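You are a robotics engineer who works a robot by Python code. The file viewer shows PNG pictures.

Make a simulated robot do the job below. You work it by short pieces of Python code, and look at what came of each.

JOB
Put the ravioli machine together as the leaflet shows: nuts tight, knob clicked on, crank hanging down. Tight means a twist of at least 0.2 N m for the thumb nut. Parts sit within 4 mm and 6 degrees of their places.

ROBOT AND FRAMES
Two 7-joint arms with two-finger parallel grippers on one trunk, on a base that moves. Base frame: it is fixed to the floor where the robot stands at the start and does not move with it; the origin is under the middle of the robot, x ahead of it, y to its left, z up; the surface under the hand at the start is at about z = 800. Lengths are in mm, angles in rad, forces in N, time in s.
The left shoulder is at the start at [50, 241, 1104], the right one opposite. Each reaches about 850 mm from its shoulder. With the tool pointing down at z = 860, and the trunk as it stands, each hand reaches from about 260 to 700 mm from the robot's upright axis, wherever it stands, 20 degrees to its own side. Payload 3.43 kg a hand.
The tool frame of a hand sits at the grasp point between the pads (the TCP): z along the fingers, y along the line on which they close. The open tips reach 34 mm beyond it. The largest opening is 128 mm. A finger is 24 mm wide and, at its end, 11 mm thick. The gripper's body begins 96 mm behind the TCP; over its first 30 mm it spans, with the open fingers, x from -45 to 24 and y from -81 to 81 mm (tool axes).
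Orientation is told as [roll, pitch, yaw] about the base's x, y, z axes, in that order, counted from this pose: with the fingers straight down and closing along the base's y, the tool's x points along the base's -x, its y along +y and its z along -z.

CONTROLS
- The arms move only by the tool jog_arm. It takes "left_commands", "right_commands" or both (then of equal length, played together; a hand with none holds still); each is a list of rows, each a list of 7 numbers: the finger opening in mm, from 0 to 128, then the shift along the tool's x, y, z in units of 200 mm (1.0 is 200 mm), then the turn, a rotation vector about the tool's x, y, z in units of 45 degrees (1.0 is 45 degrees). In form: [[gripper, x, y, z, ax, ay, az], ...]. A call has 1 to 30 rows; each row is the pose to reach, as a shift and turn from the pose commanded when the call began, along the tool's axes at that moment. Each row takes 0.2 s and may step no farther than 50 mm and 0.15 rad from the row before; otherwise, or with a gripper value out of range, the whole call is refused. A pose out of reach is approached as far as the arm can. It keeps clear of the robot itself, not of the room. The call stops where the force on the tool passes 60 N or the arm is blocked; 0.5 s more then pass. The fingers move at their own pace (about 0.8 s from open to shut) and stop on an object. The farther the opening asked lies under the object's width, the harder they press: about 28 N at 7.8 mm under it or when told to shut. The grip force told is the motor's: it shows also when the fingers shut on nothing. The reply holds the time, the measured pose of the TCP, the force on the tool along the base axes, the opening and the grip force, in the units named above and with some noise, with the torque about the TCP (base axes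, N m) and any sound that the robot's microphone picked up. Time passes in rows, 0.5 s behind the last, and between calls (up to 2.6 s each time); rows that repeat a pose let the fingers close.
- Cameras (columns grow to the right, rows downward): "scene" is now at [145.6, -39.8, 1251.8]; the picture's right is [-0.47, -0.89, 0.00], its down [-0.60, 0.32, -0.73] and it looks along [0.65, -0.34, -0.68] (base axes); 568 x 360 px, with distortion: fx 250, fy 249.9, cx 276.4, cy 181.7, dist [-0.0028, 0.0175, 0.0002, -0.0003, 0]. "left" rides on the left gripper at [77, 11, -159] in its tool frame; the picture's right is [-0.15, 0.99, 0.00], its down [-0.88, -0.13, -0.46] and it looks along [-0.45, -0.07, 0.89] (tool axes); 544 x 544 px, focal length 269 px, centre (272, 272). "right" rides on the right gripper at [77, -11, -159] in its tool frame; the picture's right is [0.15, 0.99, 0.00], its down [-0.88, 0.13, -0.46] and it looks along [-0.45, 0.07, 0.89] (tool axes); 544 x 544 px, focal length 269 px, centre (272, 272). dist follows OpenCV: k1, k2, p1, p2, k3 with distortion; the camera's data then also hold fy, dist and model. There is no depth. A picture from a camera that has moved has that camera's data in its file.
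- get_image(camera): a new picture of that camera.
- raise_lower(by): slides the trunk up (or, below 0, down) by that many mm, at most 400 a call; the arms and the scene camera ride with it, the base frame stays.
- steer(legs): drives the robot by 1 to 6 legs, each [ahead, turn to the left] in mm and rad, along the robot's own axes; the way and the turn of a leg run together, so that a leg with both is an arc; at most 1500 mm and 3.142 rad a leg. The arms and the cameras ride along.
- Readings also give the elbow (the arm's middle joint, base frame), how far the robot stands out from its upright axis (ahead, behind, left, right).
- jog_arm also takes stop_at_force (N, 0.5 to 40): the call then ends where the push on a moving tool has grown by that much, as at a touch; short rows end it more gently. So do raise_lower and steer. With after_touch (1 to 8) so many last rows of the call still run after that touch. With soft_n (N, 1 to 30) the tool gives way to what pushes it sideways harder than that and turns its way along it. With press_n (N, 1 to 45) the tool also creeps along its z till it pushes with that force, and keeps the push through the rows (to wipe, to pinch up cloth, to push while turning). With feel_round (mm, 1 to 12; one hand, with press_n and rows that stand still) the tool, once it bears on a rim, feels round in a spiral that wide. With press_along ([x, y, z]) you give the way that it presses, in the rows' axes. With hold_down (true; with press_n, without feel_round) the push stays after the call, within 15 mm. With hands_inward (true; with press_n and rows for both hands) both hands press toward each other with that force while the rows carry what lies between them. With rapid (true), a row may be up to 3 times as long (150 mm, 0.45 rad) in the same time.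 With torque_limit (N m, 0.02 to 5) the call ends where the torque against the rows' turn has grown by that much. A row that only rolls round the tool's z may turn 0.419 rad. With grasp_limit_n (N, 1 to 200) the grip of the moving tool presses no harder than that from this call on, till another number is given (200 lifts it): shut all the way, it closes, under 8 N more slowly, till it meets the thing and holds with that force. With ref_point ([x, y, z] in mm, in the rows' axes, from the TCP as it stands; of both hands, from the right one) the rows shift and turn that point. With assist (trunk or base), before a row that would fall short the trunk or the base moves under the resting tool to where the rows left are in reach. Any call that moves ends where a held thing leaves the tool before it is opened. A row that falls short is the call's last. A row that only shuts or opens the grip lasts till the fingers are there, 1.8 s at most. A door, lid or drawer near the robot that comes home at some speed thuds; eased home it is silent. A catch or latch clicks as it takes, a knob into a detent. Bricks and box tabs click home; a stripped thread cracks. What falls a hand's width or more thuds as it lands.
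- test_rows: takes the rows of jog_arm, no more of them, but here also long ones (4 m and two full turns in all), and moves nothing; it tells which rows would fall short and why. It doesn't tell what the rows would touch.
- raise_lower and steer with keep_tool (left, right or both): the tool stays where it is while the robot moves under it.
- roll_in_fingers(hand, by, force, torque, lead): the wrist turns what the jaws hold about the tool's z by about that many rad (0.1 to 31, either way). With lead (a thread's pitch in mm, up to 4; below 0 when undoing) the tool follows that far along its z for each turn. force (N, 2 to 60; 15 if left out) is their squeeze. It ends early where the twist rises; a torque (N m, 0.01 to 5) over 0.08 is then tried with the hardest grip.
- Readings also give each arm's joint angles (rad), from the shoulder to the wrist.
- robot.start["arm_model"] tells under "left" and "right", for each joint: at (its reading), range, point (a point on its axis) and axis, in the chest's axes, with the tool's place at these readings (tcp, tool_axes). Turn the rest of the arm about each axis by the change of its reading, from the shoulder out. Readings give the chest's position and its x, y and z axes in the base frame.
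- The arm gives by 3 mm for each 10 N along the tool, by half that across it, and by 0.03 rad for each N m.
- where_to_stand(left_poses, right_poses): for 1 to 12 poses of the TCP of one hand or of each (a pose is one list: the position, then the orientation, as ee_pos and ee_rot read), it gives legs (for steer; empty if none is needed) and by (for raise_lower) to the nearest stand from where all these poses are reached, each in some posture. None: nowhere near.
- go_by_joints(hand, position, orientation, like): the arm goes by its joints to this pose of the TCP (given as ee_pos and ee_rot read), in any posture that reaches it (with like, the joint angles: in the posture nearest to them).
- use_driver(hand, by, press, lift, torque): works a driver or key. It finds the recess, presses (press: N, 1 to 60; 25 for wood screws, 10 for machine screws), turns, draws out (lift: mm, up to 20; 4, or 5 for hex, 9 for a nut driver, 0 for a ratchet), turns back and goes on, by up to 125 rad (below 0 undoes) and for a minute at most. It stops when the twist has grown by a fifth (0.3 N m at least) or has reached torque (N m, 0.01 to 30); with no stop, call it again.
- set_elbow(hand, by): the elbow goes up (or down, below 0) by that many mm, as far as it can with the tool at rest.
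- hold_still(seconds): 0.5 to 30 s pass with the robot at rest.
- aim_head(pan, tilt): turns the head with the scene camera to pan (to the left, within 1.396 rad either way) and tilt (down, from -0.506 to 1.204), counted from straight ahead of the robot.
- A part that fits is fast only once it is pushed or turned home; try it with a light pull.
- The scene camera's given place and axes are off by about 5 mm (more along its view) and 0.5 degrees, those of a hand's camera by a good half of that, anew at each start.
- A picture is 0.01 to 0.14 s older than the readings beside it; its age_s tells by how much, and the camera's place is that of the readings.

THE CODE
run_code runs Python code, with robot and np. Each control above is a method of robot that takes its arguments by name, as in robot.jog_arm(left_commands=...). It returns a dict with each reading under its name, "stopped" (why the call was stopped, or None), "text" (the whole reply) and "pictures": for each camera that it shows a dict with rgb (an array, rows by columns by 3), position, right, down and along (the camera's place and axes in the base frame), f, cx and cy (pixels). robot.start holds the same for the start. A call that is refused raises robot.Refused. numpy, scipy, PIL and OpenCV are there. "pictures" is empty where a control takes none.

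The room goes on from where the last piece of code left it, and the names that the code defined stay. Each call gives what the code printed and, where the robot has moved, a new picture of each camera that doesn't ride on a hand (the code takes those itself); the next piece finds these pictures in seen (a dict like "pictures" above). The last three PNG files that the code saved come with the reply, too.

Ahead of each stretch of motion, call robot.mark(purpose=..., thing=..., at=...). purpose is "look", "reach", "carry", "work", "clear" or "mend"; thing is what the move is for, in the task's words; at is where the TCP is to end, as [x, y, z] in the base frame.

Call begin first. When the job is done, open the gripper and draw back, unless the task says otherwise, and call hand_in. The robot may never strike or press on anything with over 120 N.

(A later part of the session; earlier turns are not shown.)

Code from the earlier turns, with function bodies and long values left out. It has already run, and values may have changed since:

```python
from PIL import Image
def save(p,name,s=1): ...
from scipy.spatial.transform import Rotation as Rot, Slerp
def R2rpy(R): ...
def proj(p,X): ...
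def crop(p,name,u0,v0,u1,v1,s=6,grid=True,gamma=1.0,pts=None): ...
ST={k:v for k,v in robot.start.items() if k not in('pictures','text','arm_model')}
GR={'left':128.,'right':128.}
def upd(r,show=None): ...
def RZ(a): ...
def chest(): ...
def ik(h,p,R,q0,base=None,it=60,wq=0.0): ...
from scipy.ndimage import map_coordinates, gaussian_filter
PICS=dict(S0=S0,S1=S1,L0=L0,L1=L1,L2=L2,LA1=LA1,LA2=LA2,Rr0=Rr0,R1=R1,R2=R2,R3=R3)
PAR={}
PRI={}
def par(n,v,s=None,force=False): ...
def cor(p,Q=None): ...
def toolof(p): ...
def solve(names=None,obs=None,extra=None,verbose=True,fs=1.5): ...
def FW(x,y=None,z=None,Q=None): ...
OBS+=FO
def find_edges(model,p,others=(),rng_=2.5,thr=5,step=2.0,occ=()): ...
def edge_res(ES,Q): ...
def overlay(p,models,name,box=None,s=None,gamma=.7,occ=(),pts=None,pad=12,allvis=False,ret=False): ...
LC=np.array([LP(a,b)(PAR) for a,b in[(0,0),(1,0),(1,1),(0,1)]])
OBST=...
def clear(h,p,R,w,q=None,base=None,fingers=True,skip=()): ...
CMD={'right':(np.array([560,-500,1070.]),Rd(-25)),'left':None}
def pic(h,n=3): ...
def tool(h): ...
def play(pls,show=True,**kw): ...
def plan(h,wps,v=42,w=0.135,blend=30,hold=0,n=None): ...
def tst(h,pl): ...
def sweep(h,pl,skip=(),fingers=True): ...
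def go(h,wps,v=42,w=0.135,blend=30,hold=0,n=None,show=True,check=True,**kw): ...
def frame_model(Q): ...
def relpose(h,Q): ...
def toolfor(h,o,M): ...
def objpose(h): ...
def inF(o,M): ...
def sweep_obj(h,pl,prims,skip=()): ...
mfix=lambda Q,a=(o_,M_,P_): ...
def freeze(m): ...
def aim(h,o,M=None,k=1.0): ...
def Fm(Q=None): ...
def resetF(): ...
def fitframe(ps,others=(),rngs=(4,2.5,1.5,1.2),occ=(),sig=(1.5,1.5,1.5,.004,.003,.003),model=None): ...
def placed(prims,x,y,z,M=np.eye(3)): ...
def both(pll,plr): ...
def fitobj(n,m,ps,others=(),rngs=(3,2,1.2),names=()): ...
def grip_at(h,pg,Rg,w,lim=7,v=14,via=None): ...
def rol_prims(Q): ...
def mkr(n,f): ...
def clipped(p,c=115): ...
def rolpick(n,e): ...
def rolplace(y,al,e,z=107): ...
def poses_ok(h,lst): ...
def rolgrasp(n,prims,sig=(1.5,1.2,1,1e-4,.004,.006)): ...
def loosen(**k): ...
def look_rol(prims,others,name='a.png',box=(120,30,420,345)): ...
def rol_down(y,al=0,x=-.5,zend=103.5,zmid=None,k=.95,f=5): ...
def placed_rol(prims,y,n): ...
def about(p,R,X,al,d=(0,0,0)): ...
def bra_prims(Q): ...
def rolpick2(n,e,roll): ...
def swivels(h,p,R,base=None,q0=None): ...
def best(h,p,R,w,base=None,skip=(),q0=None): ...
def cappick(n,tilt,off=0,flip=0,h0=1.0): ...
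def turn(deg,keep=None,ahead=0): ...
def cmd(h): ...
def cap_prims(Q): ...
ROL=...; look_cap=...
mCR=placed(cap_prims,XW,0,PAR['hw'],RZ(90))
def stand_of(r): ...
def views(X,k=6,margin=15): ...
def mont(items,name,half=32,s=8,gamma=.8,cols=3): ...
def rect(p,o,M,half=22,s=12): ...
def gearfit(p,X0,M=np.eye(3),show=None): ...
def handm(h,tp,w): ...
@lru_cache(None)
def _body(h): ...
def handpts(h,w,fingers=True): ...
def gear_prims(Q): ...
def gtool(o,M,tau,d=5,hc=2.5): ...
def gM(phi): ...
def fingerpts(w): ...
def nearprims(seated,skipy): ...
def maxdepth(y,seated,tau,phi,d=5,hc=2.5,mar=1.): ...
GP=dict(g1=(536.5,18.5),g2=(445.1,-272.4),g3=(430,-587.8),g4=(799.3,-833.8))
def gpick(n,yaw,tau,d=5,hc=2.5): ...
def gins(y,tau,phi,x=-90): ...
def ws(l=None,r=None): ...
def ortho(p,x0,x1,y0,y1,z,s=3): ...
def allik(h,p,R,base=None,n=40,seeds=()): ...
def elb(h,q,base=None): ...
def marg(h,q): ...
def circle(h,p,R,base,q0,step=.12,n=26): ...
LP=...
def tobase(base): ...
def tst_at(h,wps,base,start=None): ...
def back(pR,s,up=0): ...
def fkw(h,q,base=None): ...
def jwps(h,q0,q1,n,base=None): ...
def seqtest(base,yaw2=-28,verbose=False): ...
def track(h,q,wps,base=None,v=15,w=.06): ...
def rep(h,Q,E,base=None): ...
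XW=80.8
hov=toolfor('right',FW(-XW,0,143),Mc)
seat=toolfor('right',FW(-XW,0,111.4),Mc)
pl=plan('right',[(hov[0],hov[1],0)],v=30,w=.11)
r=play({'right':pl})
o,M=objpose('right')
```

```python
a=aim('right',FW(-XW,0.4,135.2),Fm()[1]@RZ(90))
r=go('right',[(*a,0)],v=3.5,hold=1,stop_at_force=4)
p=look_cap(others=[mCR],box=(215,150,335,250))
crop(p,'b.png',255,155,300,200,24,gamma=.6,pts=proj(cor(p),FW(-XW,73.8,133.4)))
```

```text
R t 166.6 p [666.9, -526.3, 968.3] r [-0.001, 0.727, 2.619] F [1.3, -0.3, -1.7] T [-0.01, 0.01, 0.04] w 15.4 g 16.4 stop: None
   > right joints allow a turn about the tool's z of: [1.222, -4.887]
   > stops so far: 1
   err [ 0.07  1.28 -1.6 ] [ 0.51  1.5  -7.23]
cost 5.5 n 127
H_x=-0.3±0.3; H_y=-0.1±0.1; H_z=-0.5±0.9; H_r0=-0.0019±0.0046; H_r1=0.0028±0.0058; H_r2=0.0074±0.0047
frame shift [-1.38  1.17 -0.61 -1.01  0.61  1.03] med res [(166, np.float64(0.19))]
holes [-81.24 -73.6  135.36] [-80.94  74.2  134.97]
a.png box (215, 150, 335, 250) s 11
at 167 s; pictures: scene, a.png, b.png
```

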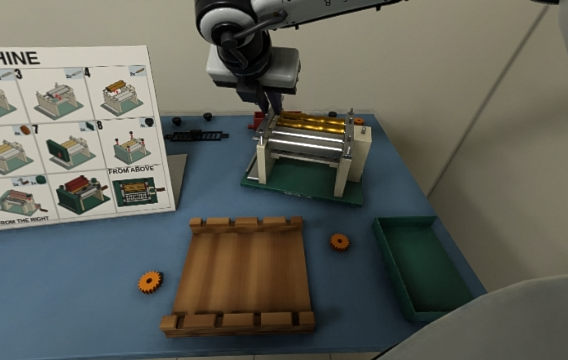

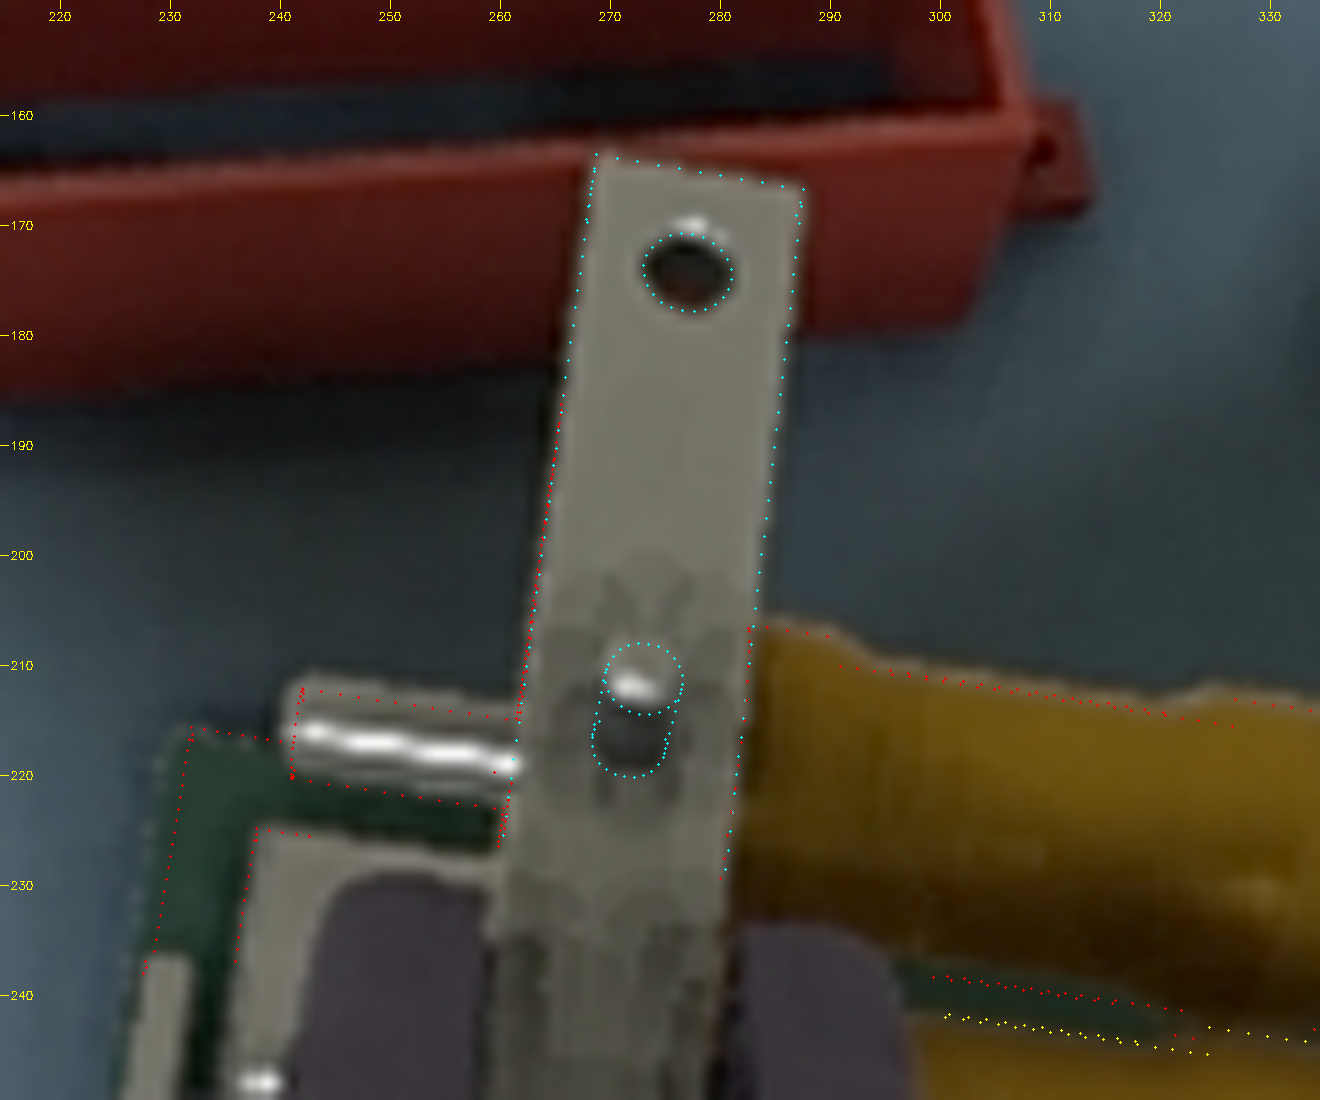

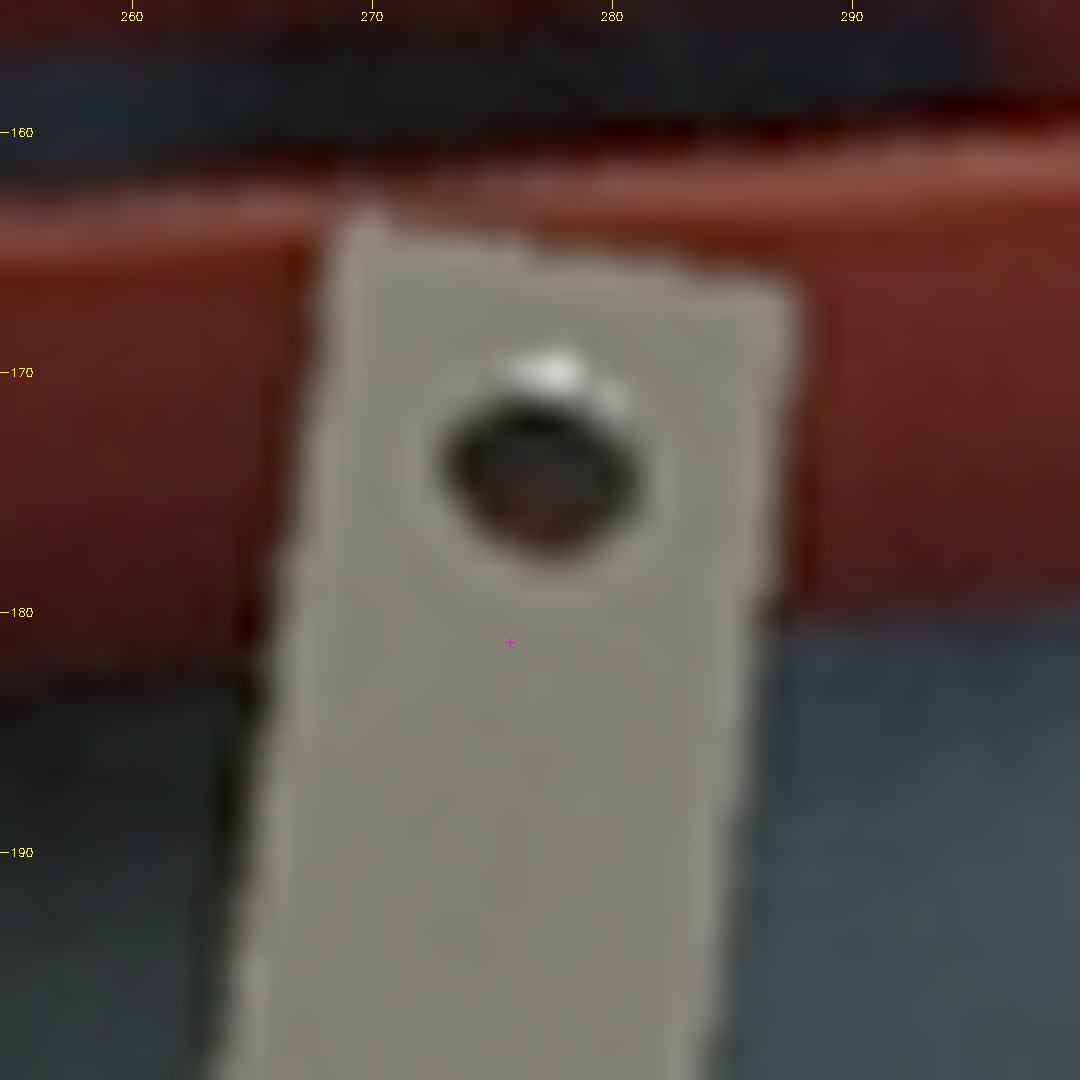

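```python
pc,Rc=cmd('right'); o,M=objpose('right'); MF=Fm()[1]
for z in(116,114,112.5,111.4): print(z,clear('right',*toolfor('right',FW(-XW,0,z),MF@RZ(90)),16.2,skip=('leaflet','lstand','wall','table','capR','r1','r4')))
d=MF@np.array([0.25,-0.1,0])
r=go('right',[(pc+d+[0,0,-3],Rc,0),(pc+d+[0,0,-21.5],Rc,0)],v=2.8,blend=1,stop_at_force=4)
p=look_cap(others=[mCR],box=(200,140,350,260))
```

```text
116 {'frame': 4.5, 'r2': 7.4, 'r3': 5.0}
114 {'frame': 2.5, 'r2': 6.0, 'r3': 3.6}
112.5 {'frame': 1.0, 'r2': 5.0, 'r3': 2.4}
111.4 {'frame': -0.1, 'r2': 4.3, 'r3': 1.6}
R t 168.9 p [667.2, -526.6, 946.1] r [-0.001, 0.727, 2.618] F [1.0, -1.0, -1.4] T [0.03, 0.03, 0.01] w 15.4 g 17.0 stop: None
   > right joints allow a turn about the tool's z of: [1.047, -4.887]
   > stops so far: 1
   err [ 2.14  0.92 -1.2 ] [ 1.04  1.08 -7.67]
cost 9.6 n 120
H_x=-0.4±0.3; H_y=0.1±0.1; H_z=-0.3±0.9; H_r0=-0.0011±0.0046; H_r1=0.0030±0.0059; H_r2=0.0045±0.0047
frame shift [ 0.72  0.37 -0.4  -1.72  1.87  6.6 ] med res [(226, np.float64(0.28))]
holes [-81.06 -73.96 113.49] [-81.19  73.83 112.97]
a.png box (200, 140, 350, 260) s 9
at 169 s; pictures: scene, a.png
```

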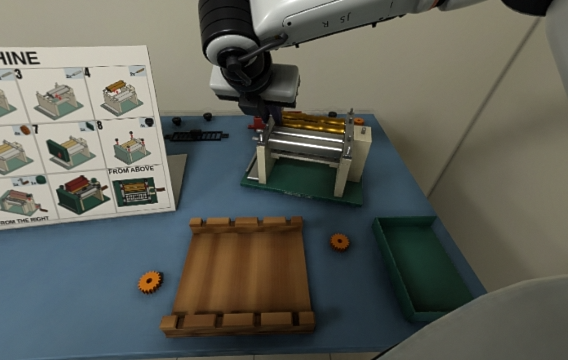

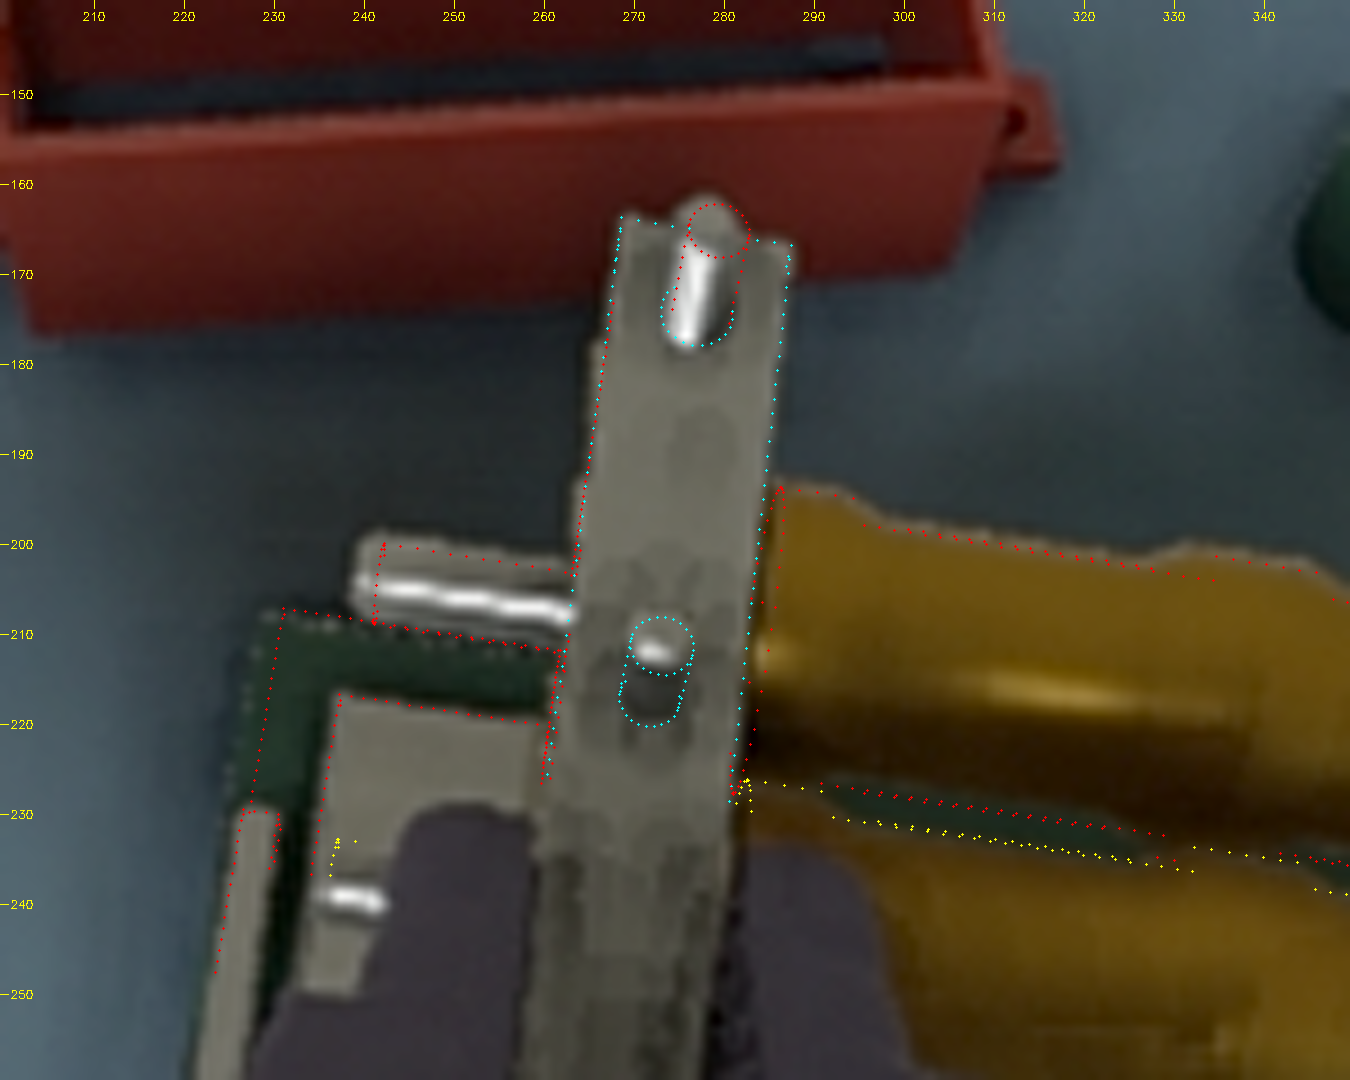

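```python
resetF(); qR=np.array(ST['right_joint angles']); print(qR)
for base in[(68,-396,11.8,1160),(68,-396,11.8,1220),(68,-396,25,1160)]:
  for tau,phi in[(68,60),(70,55),(66,55),(66,45)]:
    p,R=gins(-49.6,tau,phi,-100); C=circle('right',p,R,base,[2.06,-0.01,-2.45,1.65,-1.63,1.66,0.85])
    if not C: print(base,tau,phi,'none'); continue
    q=max(C,key=lambda q:marg('right',q)); 
    print(base,tau,phi,q.round(2),elb('right',q,base).round(0),round(marg('right',q),2),'depth',maxdepth(-49.6,[49.6,19,-19],tau,phi,4,3)+108,'L',clear('right',*gins(-49.6,tau,phi,-112),36,q,base)['leaflet'])
```

```text
[ 2.19  0.55 -2.1   1.8  -1.8   1.51  1.89]
(68, -396, 11.8, 1160) 68 60 [ 1.77 -0.1  -2.35  1.32 -1.8   1.75  0.74] [ 455. -517. 1208.] 0.21 depth 19 L 31.1
(68, -396, 11.8, 1160) 70 55 [ 1.77 -0.   -2.25  1.38 -1.85  1.75  0.69] [ 463. -544. 1209.] 0.26 depth 17.0 L 37.3
(68, -396, 11.8, 1160) 66 55 [ 1.77 -0.07 -2.32  1.27 -1.75  1.74  0.65] [ 457. -523. 1209.] 0.25 depth 15.0 L 23.1
(68, -396, 11.8, 1160) 66 45 [ 1.8  -0.   -2.25  1.25 -1.67  1.69  0.5 ] [ 461. -544. 1218.] 0.31 depth 8.0 L 19.1
(68, -396, 11.8, 1220) 68 60 [ 1.59 -0.1  -2.33  1.2  -1.93  1.75  0.75] [ 458. -515. 1211.] 0.24 depth 19 L 31.1
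(68, -396, 11.8, 1220) 70 55 [ 1.63 -0.04 -2.3   1.28 -1.91  1.69  0.73] [ 463. -531. 1227.] 0.27 depth 17.0 L 37.3
(68, -396, 11.8, 1220) 66 55 [ 1.6  -0.08 -2.3   1.16 -1.87  1.73  0.67] [ 459. -519. 1215.] 0.27 depth 15.0 L 23.1
(68, -396, 11.8, 1220) 66 45 [ 1.63 -0.01 -2.22  1.17 -1.8   1.68  0.53] [ 466. -540. 1227.] 0.33 depth 8.0 L 19.1
(68, -396, 25, 1160) 68 60 [ 1.83  0.2  -2.4   1.6  -1.77  1.8   0.93] [ 508. -512. 1225.] 0.17 depth 19 L 31.1
(68, -396, 25, 1160) 70 55 [ 1.85  0.29 -2.33  1.65 -1.8   1.78  0.87] [ 513. -536. 1229.] 0.23 depth 17.0 L 37.3
(68, -396, 25, 1160) 66 55 [ 1.82  0.26 -2.33  1.56 -1.76  1.81  0.83] [ 512. -526. 1222.] 0.2 depth 15.0 L 23.1
(68, -396, 25, 1160) 66 45 [ 1.86  0.34 -2.28  1.56 -1.69  1.74  0.69] [ 514. -551. 1232.] 0.26 depth 8.0 L 19.1
at 169 s; pictures: none, as the robot has not moved
```

```python
pc,Rc=cmd('right')
r=go('right',[(pc+[0,0,-1.6],Rc,0)],v=1.5,stop_at_force=3)
pc,Rc=cmd('right')
robot.mark(purpose='clear',thing='second cap bar',at=[float(pc[0]),float(pc[1]),float(pc[2]+125)])
r=play({'right':[(pc,Rc,25)]*2+[(pc+[0,0,4],Rc,25),(pc+[0,0,10],Rc,25)]},grasp_limit_n=200)
r=robot.raise_lower(by=118); upd(r,'both'); CMD['right']=CMD['left']=None
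print(ST['chest position'])
p=pic('right'); mCL=placed(cap_prims,-XW,0,111.4,RZ(90)); resetF(); fitframe([p],[mCL,mCR,*ROL]); overlay(p,[frame_model,mCL,mCR],'a.png',box=(150,100,450,340))
```

```text
R t 169.7 p [667.4, -526.6, 945.9] r [-0.001, 0.729, 2.618] F [0.1, 0.7, -0.7] T [-0.01, -0.02, 0.0] w 15.4 g 16.7 stop: None
   > right joints allow a turn about the tool's z of: [1.047, -4.887]
   > stops so far: 1
   err [2.25 0.88 0.15] [ 0.77 -0.14 -7.48]
R t 171.3 p [665.2, -526.6, 957.0] r [-0.003, 0.731, 2.621] F [-0.1, -0.1, -0.2] T [0.0, -0.01, 0.03] w 24.5 g 0.0 stop: None
   > right joints allow a turn about the tool's z of: [1.222, -4.887]
   > stops so far: 1
   err [-0.    0.83 -0.16] [-0.37 -1.48 -1.07]
L t 173.3 p [309.3, 133.3, 1079.4] r [-0.004, -0.214, 0.196] F [-0.4, 0.5, 0.9] T [-0.01, 0.02, 0.03] w 128.0 g 0.1 stop: None
R t 173.3 p [664.7, -527.6, 1072.2] r [-0.003, 0.731, 2.625] F [-1.0, 0.6, 0.3] T [0.01, 0.03, 0.01] w 24.5 g 0.0 stop: None
   > stops so far: 1
[69.0, -397.3, 1159.9]
frame shift [-0.47  0.79  1.09 -0.22  0.19  0.84] med res [(205, np.float64(0.26))]
a.png box (150, 100, 450, 340) s 4
at 173 s; pictures: scene, a.png
```

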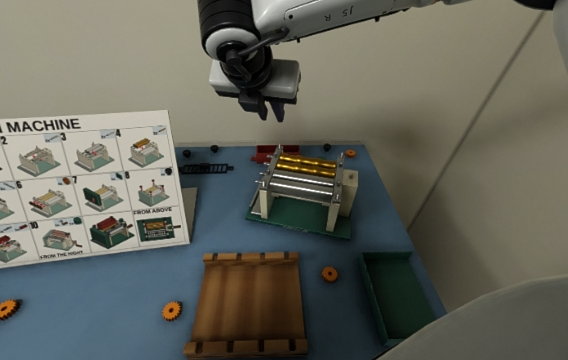

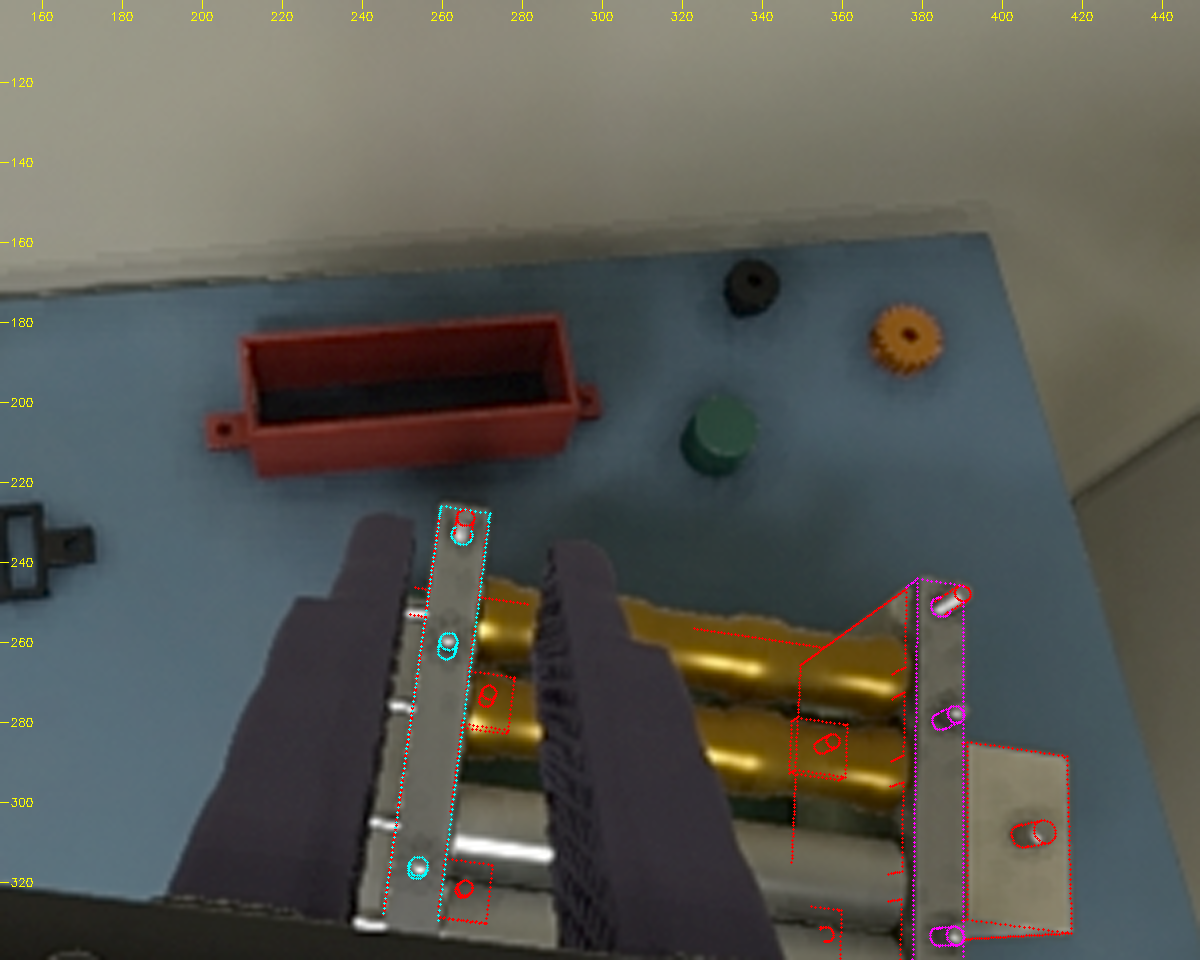

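```python
resetF(); OBST['capL']=mCL
nT=np.array([.968,-.252,0]); tT=np.array([.252,.968,0])
def edge_n(p,ts):
    out=[]
    for t in ts:
        ns=np.arange(385,425,.25); X=ns[:,None]*nT+t*tT+[0,0,800]; uv=proj(cor(p),X)
        if uv.min()<3 or uv.max()>540: out.append(None); continue
        f=map_coordinates(p['rgb'][...,2].astype(float)-p['rgb'][...,0],[uv[:,1],uv[:,0]],order=1); m=(f[:20].mean()+f[-20:].mean())/2
        out.append(float(ns[np.argmax(f>m)]))
    return out
for k in['R26','R24']: print(k,edge_n(PICS[k],[0,50,100,150]))
for k in['R40','R35','R30']: print(k,edge_n(PICS[k],[-100,-150,-200,-420,-470]))
print([ (n,round(GP[n][0]*.968-GP[n][1]*.252,1),round(GP[n][0]*.252+GP[n][1]*.968,1)) for n in GP]); print(OBST['table'](PAR))
qL=np.array(ST['left_joint angles']); print(qL)
LP['g1']=gpick('g1',-14.6,87,5,3)
for seed in([0.74,1.3,-1.64,1.76,-1.85,-0.79,-0.1],[0.5,1.15,-1.35,1.76,-1.9,-0.65,-0.1]):
    q1=ik('left',*back(LP['g1'],25,40),seed)[0]; print(q1.round(2),elb('left',q1))
    wp=jwps('left',qL,q1,8); print(np.array([w[0] for w in wp]).round(0).tolist())
    Q,E,pl=track('left',qL,wp); print(rep('left',Q,E)); print(tst('left',plan('left',[(*w,60) for w in wp]))[:200])
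```

```text
R26 [407.75, 408.5, 408.25, 408.25]
R24 [405.5, 406.0, 406.0, 406.0]
R40 [407.5, 408.5, 385.0, 407.75, 407.75]
R35 [None, 408.75, 409.0, 408.5, 408.5]
R30 [408.0, 407.75, 385.0, 407.5, None]
[('g1', 514.7, 153.1), ('g2', 499.5, -151.5), ('g3', 564.4, -460.6), ('g4', 983.8, -605.7)]
(array([0., 0., 0.]), array([[ 0.97,  0.25,  0.  ],
       [-0.25,  0.97,  0.  ],
       [ 0.  ,  0.  ,  1.  ]]), [('b', 403, 1046, -662, 617, 770, 801)])
[ 1.9   1.65 -1.36  1.99 -1.44  1.87 -2.79]
[ 0.74  1.35 -1.64  1.75 -1.81 -0.77 -0.14] [  64.87  152.44 1093.53]
[[379.0, 125.0, 1045.0], [438.0, 117.0, 1011.0], [484.0, 107.0, 977.0], [516.0, 95.0, 944.0], [533.0, 81.0, 915.0], [533.0, 65.0, 889.0], [517.0, 48.0, 870.0], [485.0, 32.0, 858.0]]
end [ 0.87  1.34 -1.8   1.75 -1.78 -0.8  -0.15] elb [  72.  154. 1099.] marg 0.15 maxstep 0.29 min|j6| 0.01 maxj2 1.64 err 1.3
every row is in reach
[ 0.47  1.34 -1.32  1.75 -1.88 -0.71 -0.12] [  51.73  149.34 1082.38]
[[379.0, 127.0, 1047.0], [437.0, 121.0, 1014.0], [484.0, 112.0, 980.0], [517.0, 99.0, 948.0], [535.0, 84.0, 918.0], [535.0, 66.0, 892.0], [518.0, 48.0, 872.0], [485.0, 32.0, 858.0]]
end [ 1.06  1.33 -2.02  1.75 -1.73 -0.85 -0.16] elb [  83.  155. 1107.] marg 0.15 maxstep 0.09 min|j6| 0.00 maxj2 1.64 err 0.2
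every row is in reach
at 173 s; pictures: scene
```

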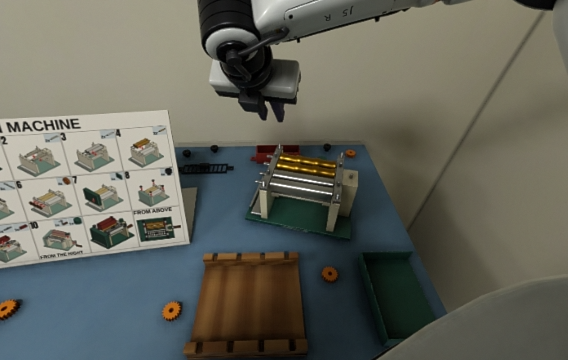

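```python
OBST['table']=(lambda m:(lambda Q:(m[0],m[1],[('b',407,1046,-662,617,770,800)])))(OBST['table'](PAR))
OBST['crank']=lambda Q:(np.array([0,0,0.]),np.eye(3),[('b',470,590,45,150,800,826)])
def jsweep(h,q0,q1,w,n=24,skip=()):
    out={}
    for s in np.linspace(0,1,n):
        q=q0+(q1-q0)*s; p,R=fkw(h,q)
        for k,v in clear(h,p,R,w,q,skip=skip).items(): out[k]=min(out.get(k,1e9),v)
    return {k:v for k,v in out.items() if v<80}
pre1=back(LP['g1'],35,55)
C=circle('left',*pre1,None,[0.74,1.35,-1.64,1.75,-1.81,-0.77,-0.14],step=.2,n=6)
for q in C[::2]:
    print(q.round(2),elb('left',q).round(0),jsweep('left',qL,q,128))
```

```text
[ 1.5   1.31 -2.52  1.81 -1.65 -0.94 -0.18] [  95.  158. 1137.] {'table': 25.1, 'crank': 15.2}
[ 1.26  1.37 -2.23  1.81 -1.72 -0.86 -0.17] [  76.  158. 1125.] {'table': 27.9, 'crank': 12.2}
[ 1.01  1.4  -1.93  1.81 -1.77 -0.8  -0.15] [  63.  156. 1115.] {'table': 29.7, 'crank': 9.7}
[ 0.75  1.41 -1.64  1.81 -1.81 -0.76 -0.14] [  53.  155. 1107.] {'table': 31.1, 'crank': 11.7}
[ 0.48  1.4  -1.34  1.81 -1.86 -0.71 -0.12] [  43.  153. 1099.] {'table': 32.1, 'crank': 11.9}
[ 0.23  1.38 -1.05  1.81 -1.92 -0.67 -0.1 ] [  33.  149. 1089.] {'table': 33.1, 'crank': 13.2}
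[-0.02  1.34 -0.76  1.81 -2.   -0.61 -0.06] [  20.  144. 1077.] {'table': 34.4, 'crank': 16.3}
at 173 s; pictures: none, as the robot has not moved
```

```python
pre1=back(LP['g1'],40,65); q1=ik('left',*pre1,[0.6,1.41,-1.5,1.81,-1.81,-0.74,-0.14])[0]; print(q1.round(2),jsweep('left',qL,q1,128))
robot.mark(purpose='reach',thing='first gear',at=[float(x) for x in LP['g1'][0]])
r=robot.go_by_joints(hand='left',position=[float(x) for x in pre1[0]],orientation=[float(x) for x in R2rpy(pre1[1])],like=[float(x) for x in q1]); upd(r,'left'); CMD['left']=None
print(ST['left_joint angles'],ST['left_elbow'],tool('left')[0]-pre1[0],Rot.from_matrix(tool('left')[1]@pre1[1].T).as_rotvec())
p=pic('left'); save(p,'a.png',2); print(gearfit(p,(*GP['g1'],814)))
```

```text
[ 0.62  1.44 -1.49  1.85 -1.83 -0.73 -0.13] {'table': 37.8, 'crank': 16.0}
L t 177.1 p [471.2, 35.3, 884.2] r [0.031, 1.517, 2.917] F [-0.4, 0.3, -0.6] T [0.0, -0.03, 0.02] w 128.0 g 0.1 stop: None
   > stops so far: 1
[0.703, 1.445, -1.573, 1.852, -1.817, -0.731, -0.134] [42.2, 155.7, 1115.5] [ 0.05 -2.09 -0.77] [-0.  0. -0.]
(array([530.58,  18.25, 814.  ]), np.float64(3.59), array([13.7, 14.7, 17. ]), -6.3)
at 177 s; pictures: scene, a.png
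```

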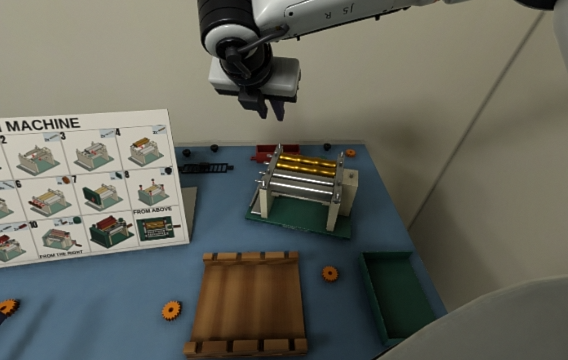

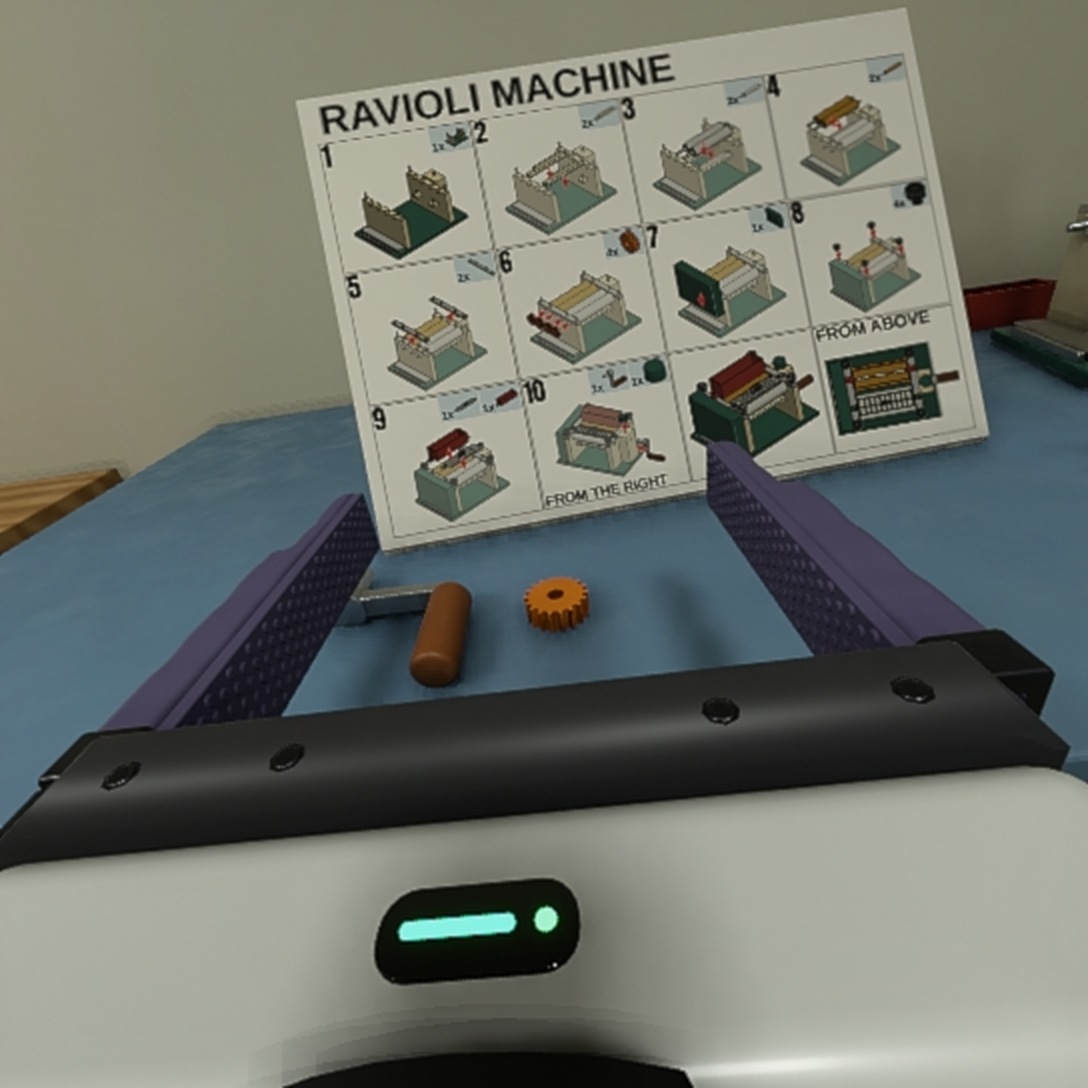

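```python
LG1=p; tpL=toolof(p); pc=cor(p)
print(len(OBS),[(o[0].get('name',o[0]['cam']),o[5]) for o in OBS if o[0]['cam']=='left'])
tips=np.array([[sx*11.6,sy*64,33.4] for sx in(1,-1) for sy in(1,-1)])@tpL[1].T+tpL[0]
print(proj(pc,tips))
crop(p,'a.png',150,230,210,290,12,gamma=.6,pts=proj(pc,tips)); crop(p,'b.png',335,205,395,265,12,gamma=.6,pts=proj(pc,tips))
th=np.linspace(0,2*np.pi,18,endpoint=False); ring=lambda c,r,z:np.c_[c[0]+r*np.cos(th),c[1]+r*np.sin(th),th*0+z]
crop(p,'c.png',250,275,310,335,12,gamma=.7,pts=proj(pc,np.r_[ring(GP['g1'],16.4,814),ring(GP['g1'],4.3,814)[::3],ring(GP['g1'],16.4,800)]))
Image.fromarray(np.concatenate([np.array(Image.open(k+'.png')) for k in 'abc'],1)).save('a.png')
print(proj(pc,LC))
```

```text
102 [('L0', '2 g2 L0'), ('L2', '3 g2 L2'), ('L2', '9 g3 L2'), ('L0', '15 s2a L0'), ('L0', '27 s1a L0'), ('L2', '28 s1a L2'), ('L0', '34 c1a L0'), ('L2', '35 c1a L2'), ('L0', '40 g1 L0'), ('L0', '44 s1b L0'), ('L2', '45 s1b L2'), ('L0', '49 c1b L0'), ('L2', '50 c1b L2'), ('L0', 'tipL0128-11'), ('L0', 'tipL0128-1-1'), ('L0', 'tipL012811'), ('L0', 'tipL01281-1')]
[[351.17 221.61]
 [181.88 245.84]
 [351.51 250.55]
 [190.59 272.48]]
[[189.61 273.67]
 [492.92 215.85]
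 [452.59  -1.05]
 [145.23  45.99]]
at 177 s; pictures: b.png, c.png
```

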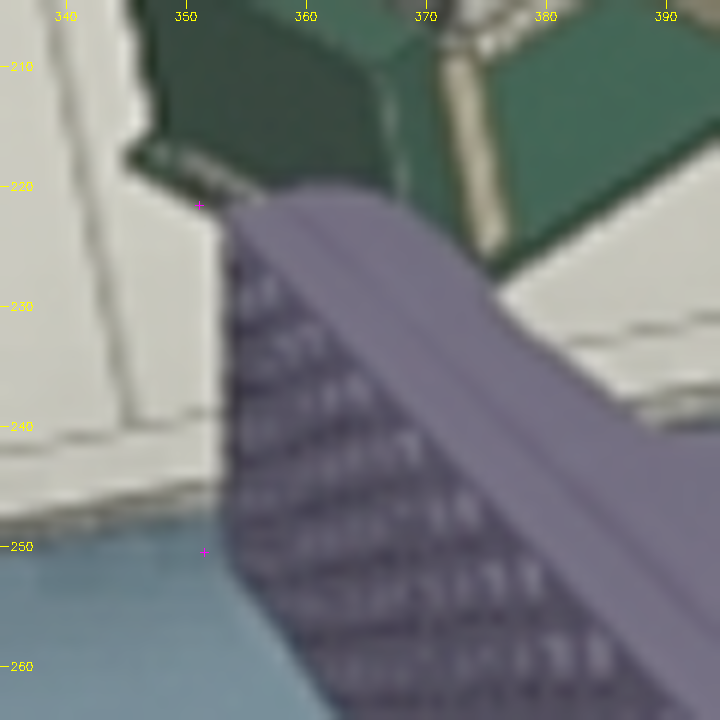

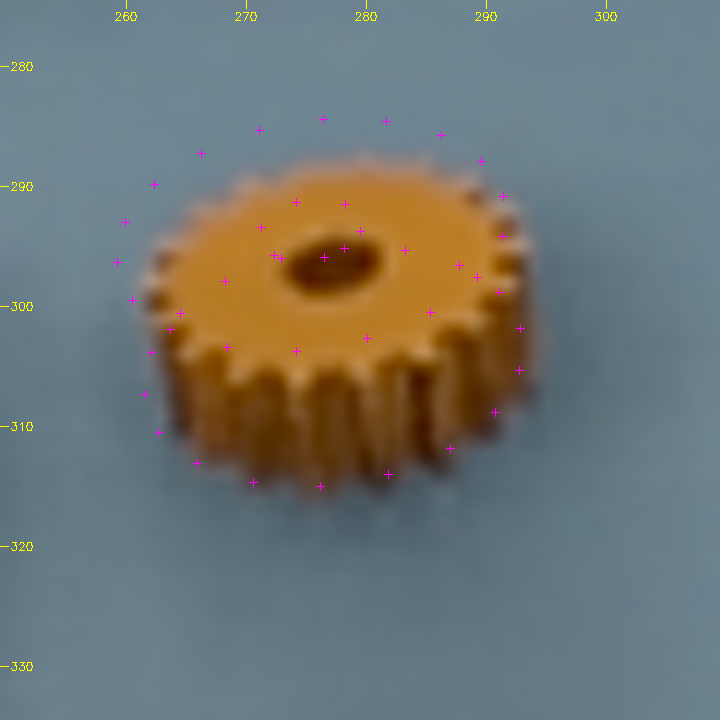

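```python
crop(LG1,'d.png',160,232,210,282,16,gamma=.6,pts=proj(pc,tips))
for o in OBS:
    if o[5].startswith('tipL'): print(o[5],o[2],o[3],o[4],proj(cor(o[0]),o[1](PAR)))
print([k for k in PICS if k[0]=='L'], {k:PRI[k] for k in PRI if k.startswith('left')})
print(views(LC[1],40,10)); print(views(LC[2],40,10))
```

```text
tipL0128-11 180.8 245.8 0.4 [181.56 245.86]
tipL0128-1-1 189.3 272.8 0.4 [190.3  272.57]
tipL012811 352.6 221.5 0.4 [353.38 221.27]
tipL01281-1 353.2 251.3 0.4 [353.61 250.31]
['L0', 'L1', 'L2', 'LA1', 'LA2', 'L14', 'L25', 'L58', 'L63', 'L68'] {'left_r0': (0.0, 0.008), 'left_t0': (0.0, 3), 'left_r1': (0.0, 0.008), 'left_t1': (0.0, 3), 'left_r2': (0.0, 0.008), 'left_t2': (0.0, 3), 'left_fy': (0.0, 0.5)}
[(186, 'R12', 391, 159, 218), (186, 'R15', 391, 159, 218), (214, 'R11', 376, 155, 248), (247, 'R16', 397, 67, 332), (254, 'R46', 479, 418, 349), (258, 'R66', 82, 463, 365), (270, 'R26', 394, 444, 343), (278, 'R65', 93, 452, 382), (281, 'R52', 321, 397, 314), (283, 'R64', 95, 453, 389), (284, 'R45', 457, 388, 366), (286, 'R31', 315, 362, 305), (290, 'R61', 16, 378, 417), (293, 'R41', 359, 367, 325), (297, 'R24', 384, 418, 360), (297, 'R36', 402, 370, 347), (308, 'R50', 319, 376, 335), (323, 'R30', 311, 337, 336), (324, 'R40', 352, 344, 349), (329, 'R35', 390, 346, 370), (369, 'L68', 493, 216, 483), (379, 'R67', 132, 422, 477), (402, 'R3', 398, 172, 468), (473, 'S62', 352, 226, 501), (481, 'L14', 201, 321, 505), (481, 'L2', 201, 321, 505), (494, 'S13', 193, 256, 542), (495, 'S1', 193, 256, 542), (495, 'S17', 193, 256, 542), (507, 'L0', 103, 296, 600), (522, 'S56', 252, 241, 539), (523, 'S51', 252, 242, 540), (567, 'L1', 114, 417, 726), (569, 'R1', 418, 249, 650), (608, 'Rr0', 276, 286, 609), (680, 'S0', 286, 173, 681)]
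[(119, 'R16', 511, 459, 180), (237, 'R3', 510, 386, 333), (260, 'LA1', 61, 286, 330), (326, 'LA2', 123, 374, 393), (346, 'L0', 27, 504, 555), (395, 'S62', 408, 56, 489), (400, 'R1', 443, 402, 513), (424, 'S1', 157, 98, 491), (424, 'S13', 157, 97, 491), (424, 'S17', 157, 98, 491), (441, 'Rr0', 252, 442, 523), (455, 'S56', 249, 89, 488), (456, 'S51', 249, 90, 488), (606, 'S0', 266, 53, 682)]
at 177 s; pictures: d.png
```

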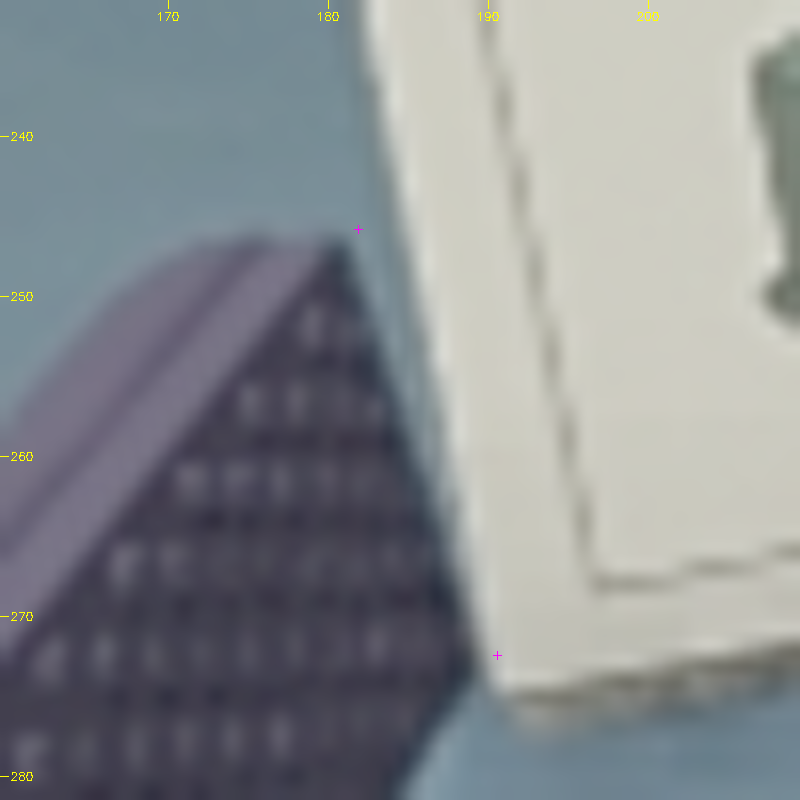

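```python
par('Lz',805.3,3)
def leafm(Q):
    c,s=np.cos(Q['Lyaw']),np.sin(Q['Lyaw']); a=np.array([s,-c,0]); n=np.array([c,s,0]); b=n*np.sin(Q['Lt_r'])+np.array([0,0,np.cos(Q['Lt_r'])])
    return np.array([Q['Lx'],Q['Ly'],Q['Lz']]),np.c_[a,b,np.cross(a,b)],[('b',0,Q['Lw'],0,Q['Lh'],-.01,0)]
print(leafm(PAR)[1].round(2))
LN=['Lx','Ly','Lz','Lyaw','Lt_r','Lw','Lh']; 
for n,s in zip(LN,(5,5,3,.02,.02,5,5)): PRI[n]=(PAR[n],s)
LC6=[f'left_{a}{i}' for a in 'rt' for i in range(3)]
ps=[PICS[k] for k in ['L68','L0','L2','L25','L58','LA1','LA2','R12','R16','R26','R24','R31','R52','R50','R41','R1','R3','Rr0','R66','R67','S62','S56','S1']]
for p in ps: p.setdefault('w',128) if p['cam']!='scene' else None
obsL=[o for o in OBS if o[0]['cam']=='left']
resetF(); old={k:PAR[k] for k in LC6+LN}
for rg in(5,3,2,1.5):
    ES=[find_edges(leafm,p,[],rng_=rg,thr=12,step=8) for p in ps]
    ES+=[find_edges(frame_model,PICS[k],[],rng_=min(rg,2),thr=8,step=4) for k in('L2','L14')]
    solve(LC6+LN,obs=obsL,extra=lambda Q:edge_res(ES,Q)*.5,fs=max(.8,rg*.4),verbose=rg==1.5)
print(old)
print([(e['p'].get('name'),len(e['ii']),np.median(np.abs(edge_res([e],PAR)*e['sig'])).round(2)) for e in ES if e and len(e['ii'])>1])
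print(gearfit(LG1,(*GP['g1'],812)))
overlay(LG1,[leafm],'a.png',box=(130,0,510,290))
```

```text
[[-0.13  0.5  -0.86]
 [-0.99 -0.07  0.12]
 [ 0.    0.87  0.5 ]]
cost 104.9 n 1681
left_r0=0.0004±0.0008; left_r1=0.0023±0.0008; left_r2=-0.0049±0.0006; left_t0=4.1±0.4; left_t1=-0.5±0.3; left_t2=2.1±0.2; Lx=643.7±0.2; Ly=106.3±0.2; Lz=805.1±0.2; Lyaw=-0.1316±0.0006; Lt_r=0.5208±0.0011; Lw=418.5±0.3; Lh=300.1±0.2
{'left_r0': -0.00916855847775012, 'left_r1': 0.005009501293395236, 'left_r2': 0.0013620900924446674, 'left_t0': 3.1179926989314057, 'left_t1': -2.046450893203378, 'left_t2': 0.5769353661735942, 'Lx': 643.2914611999639, 'Ly': 106.68130306133338, 'Lz': 805.3, 'Lyaw': -0.13446906882595513, 'Lt_r': 0.5243720213140496, 'Lw': 418.7198002609192, 'Lh': 300.79813011633183}
[('L68', 228, np.float64(0.54)), ('L0', 50, np.float64(0.8)), ('L2', 40, np.float64(0.42)), ('L25', 54, np.float64(0.34)), ('L58', 20, np.float64(0.27)), ('LA1', 81, np.float64(0.55)), ('LA2', 144, np.float64(0.15)), ('R12', 68, np.float64(0.07)), ('R16', 86, np.float64(0.12)), ('R24', 80, np.float64(1.09)), ('R52', 76, np.float64(0.68)), ('R50', 72, np.float64(0.31)), ('R1', 14, np.float64(0.39)), ('R3', 54, np.float64(0.41)), ('Rr0', 36, np.float64(0.31)), ('S62', 164, np.float64(0.35)), ('S56', 186, np.float64(0.22)), ('S1', 138, np.float64(0.19)), ('L2', 22, np.float64(0.79)), ('L14', 21, np.float64(0.9))]
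(array([535.19,  16.76, 812.  ]), np.float64(3.65), array([14.1, 15. , 17.3]), -6.0)
a.png box (130, 0, 510, 290) s 3
at 177 s; pictures: a.png
```

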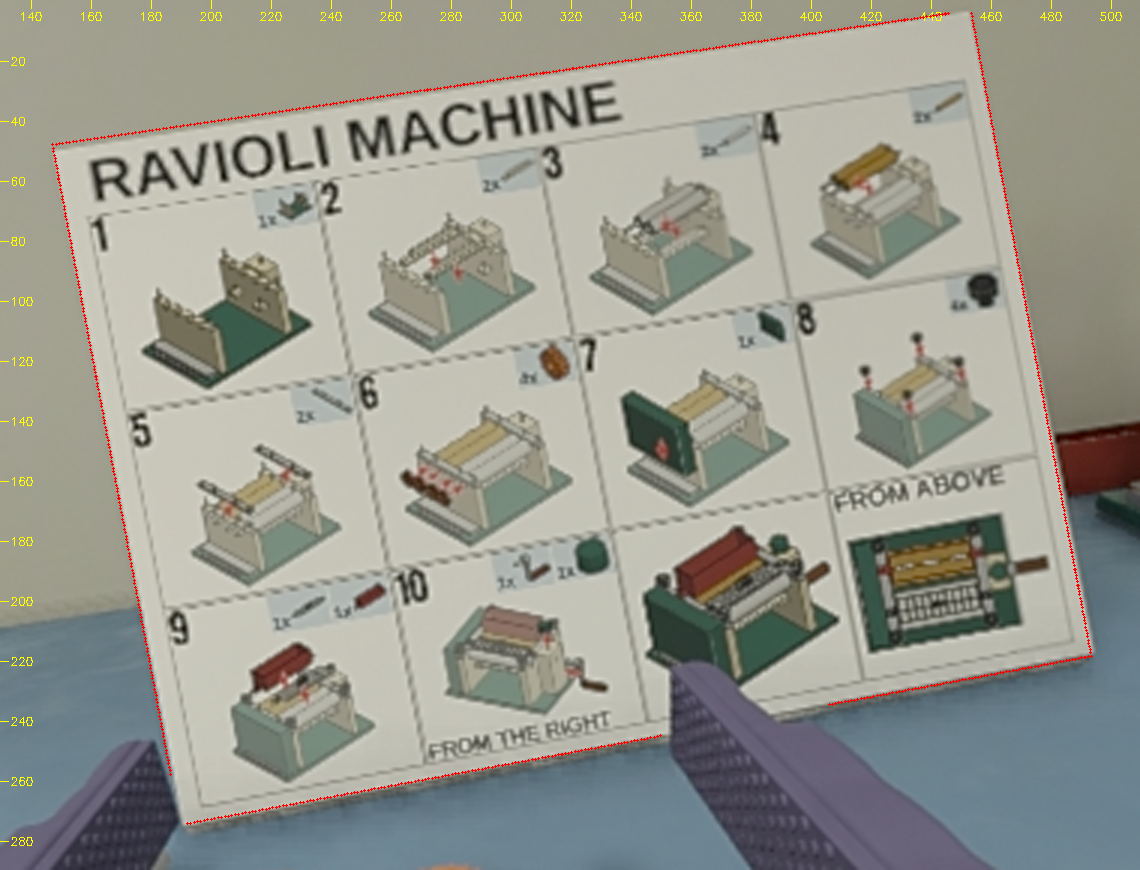

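```python
GT=12.; GP['g1']=(535.8,17.4); LP['g1']=gpick('g1',-14.6,87,5,2.5)
pg,Rg=LP['g1']
pl=plan('left',[(pg-Rg[:,2]*15+[0,0,36],Rg,44),(pg+[0,0,9],Rg,44)],v=13,blend=12,hold=1); print(len(pl),sweep('left',pl),tst('left',pl))
r=play({'left':pl},stop_at_force=4)
p=pic('left'); g=gearfit(p,(*GP['g1'],812)); print(g)
tpL=toolof(p); print('tool',tpL[0]-pg,'gear in tool',(g[0]-tpL[0])@tpL[1],'wanted',(np.array([*GP['g1'],812])-pg-[0,0,9])@Rg)
crop(p,'a.png',220,210,330,300,10,gamma=.7,pts=proj(cor(p),np.r_[ring(g[0],16.4,812),ring(g[0],16.4,800)]))
```

```text
9 {'leaflet': 85.0, 'lstand': 85.7, 'frame': 440.2, 'wall': 541.5, 'table': 11.5, 'r2': 506.1, 'r1': 484.8, 'r3': 533.9, 'r4': 557.2, 'capR': 612.4, 'capL': 480.2, 'crank': -12.9} every row is in reach
L t 180.4 p [508.3, 25.5, 825.3] r [-0.128, 1.52, 2.756] F [0.3, -0.2, 0.5] T [-0.01, -0.03, 0.02] w 44.3 g 0.0 stop: None
   > left joints allow a turn about the tool's z of: [2.967, -3.142]
   > stops so far: 1
   err [ 1.04 -0.56  1.21] [ 4.22 -4.66 -3.39]
(array([538.75,  16.39, 812.  ]), np.float64(3.64), array([13.9, 15. , 16.7]), -6.4)
tool [ 1.04 -0.56 10.21] gear in tool [-12.98  -0.07  30.95] wanted [-11.76  -0.    28.98]
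at 180 s; pictures: scene, a.png
```

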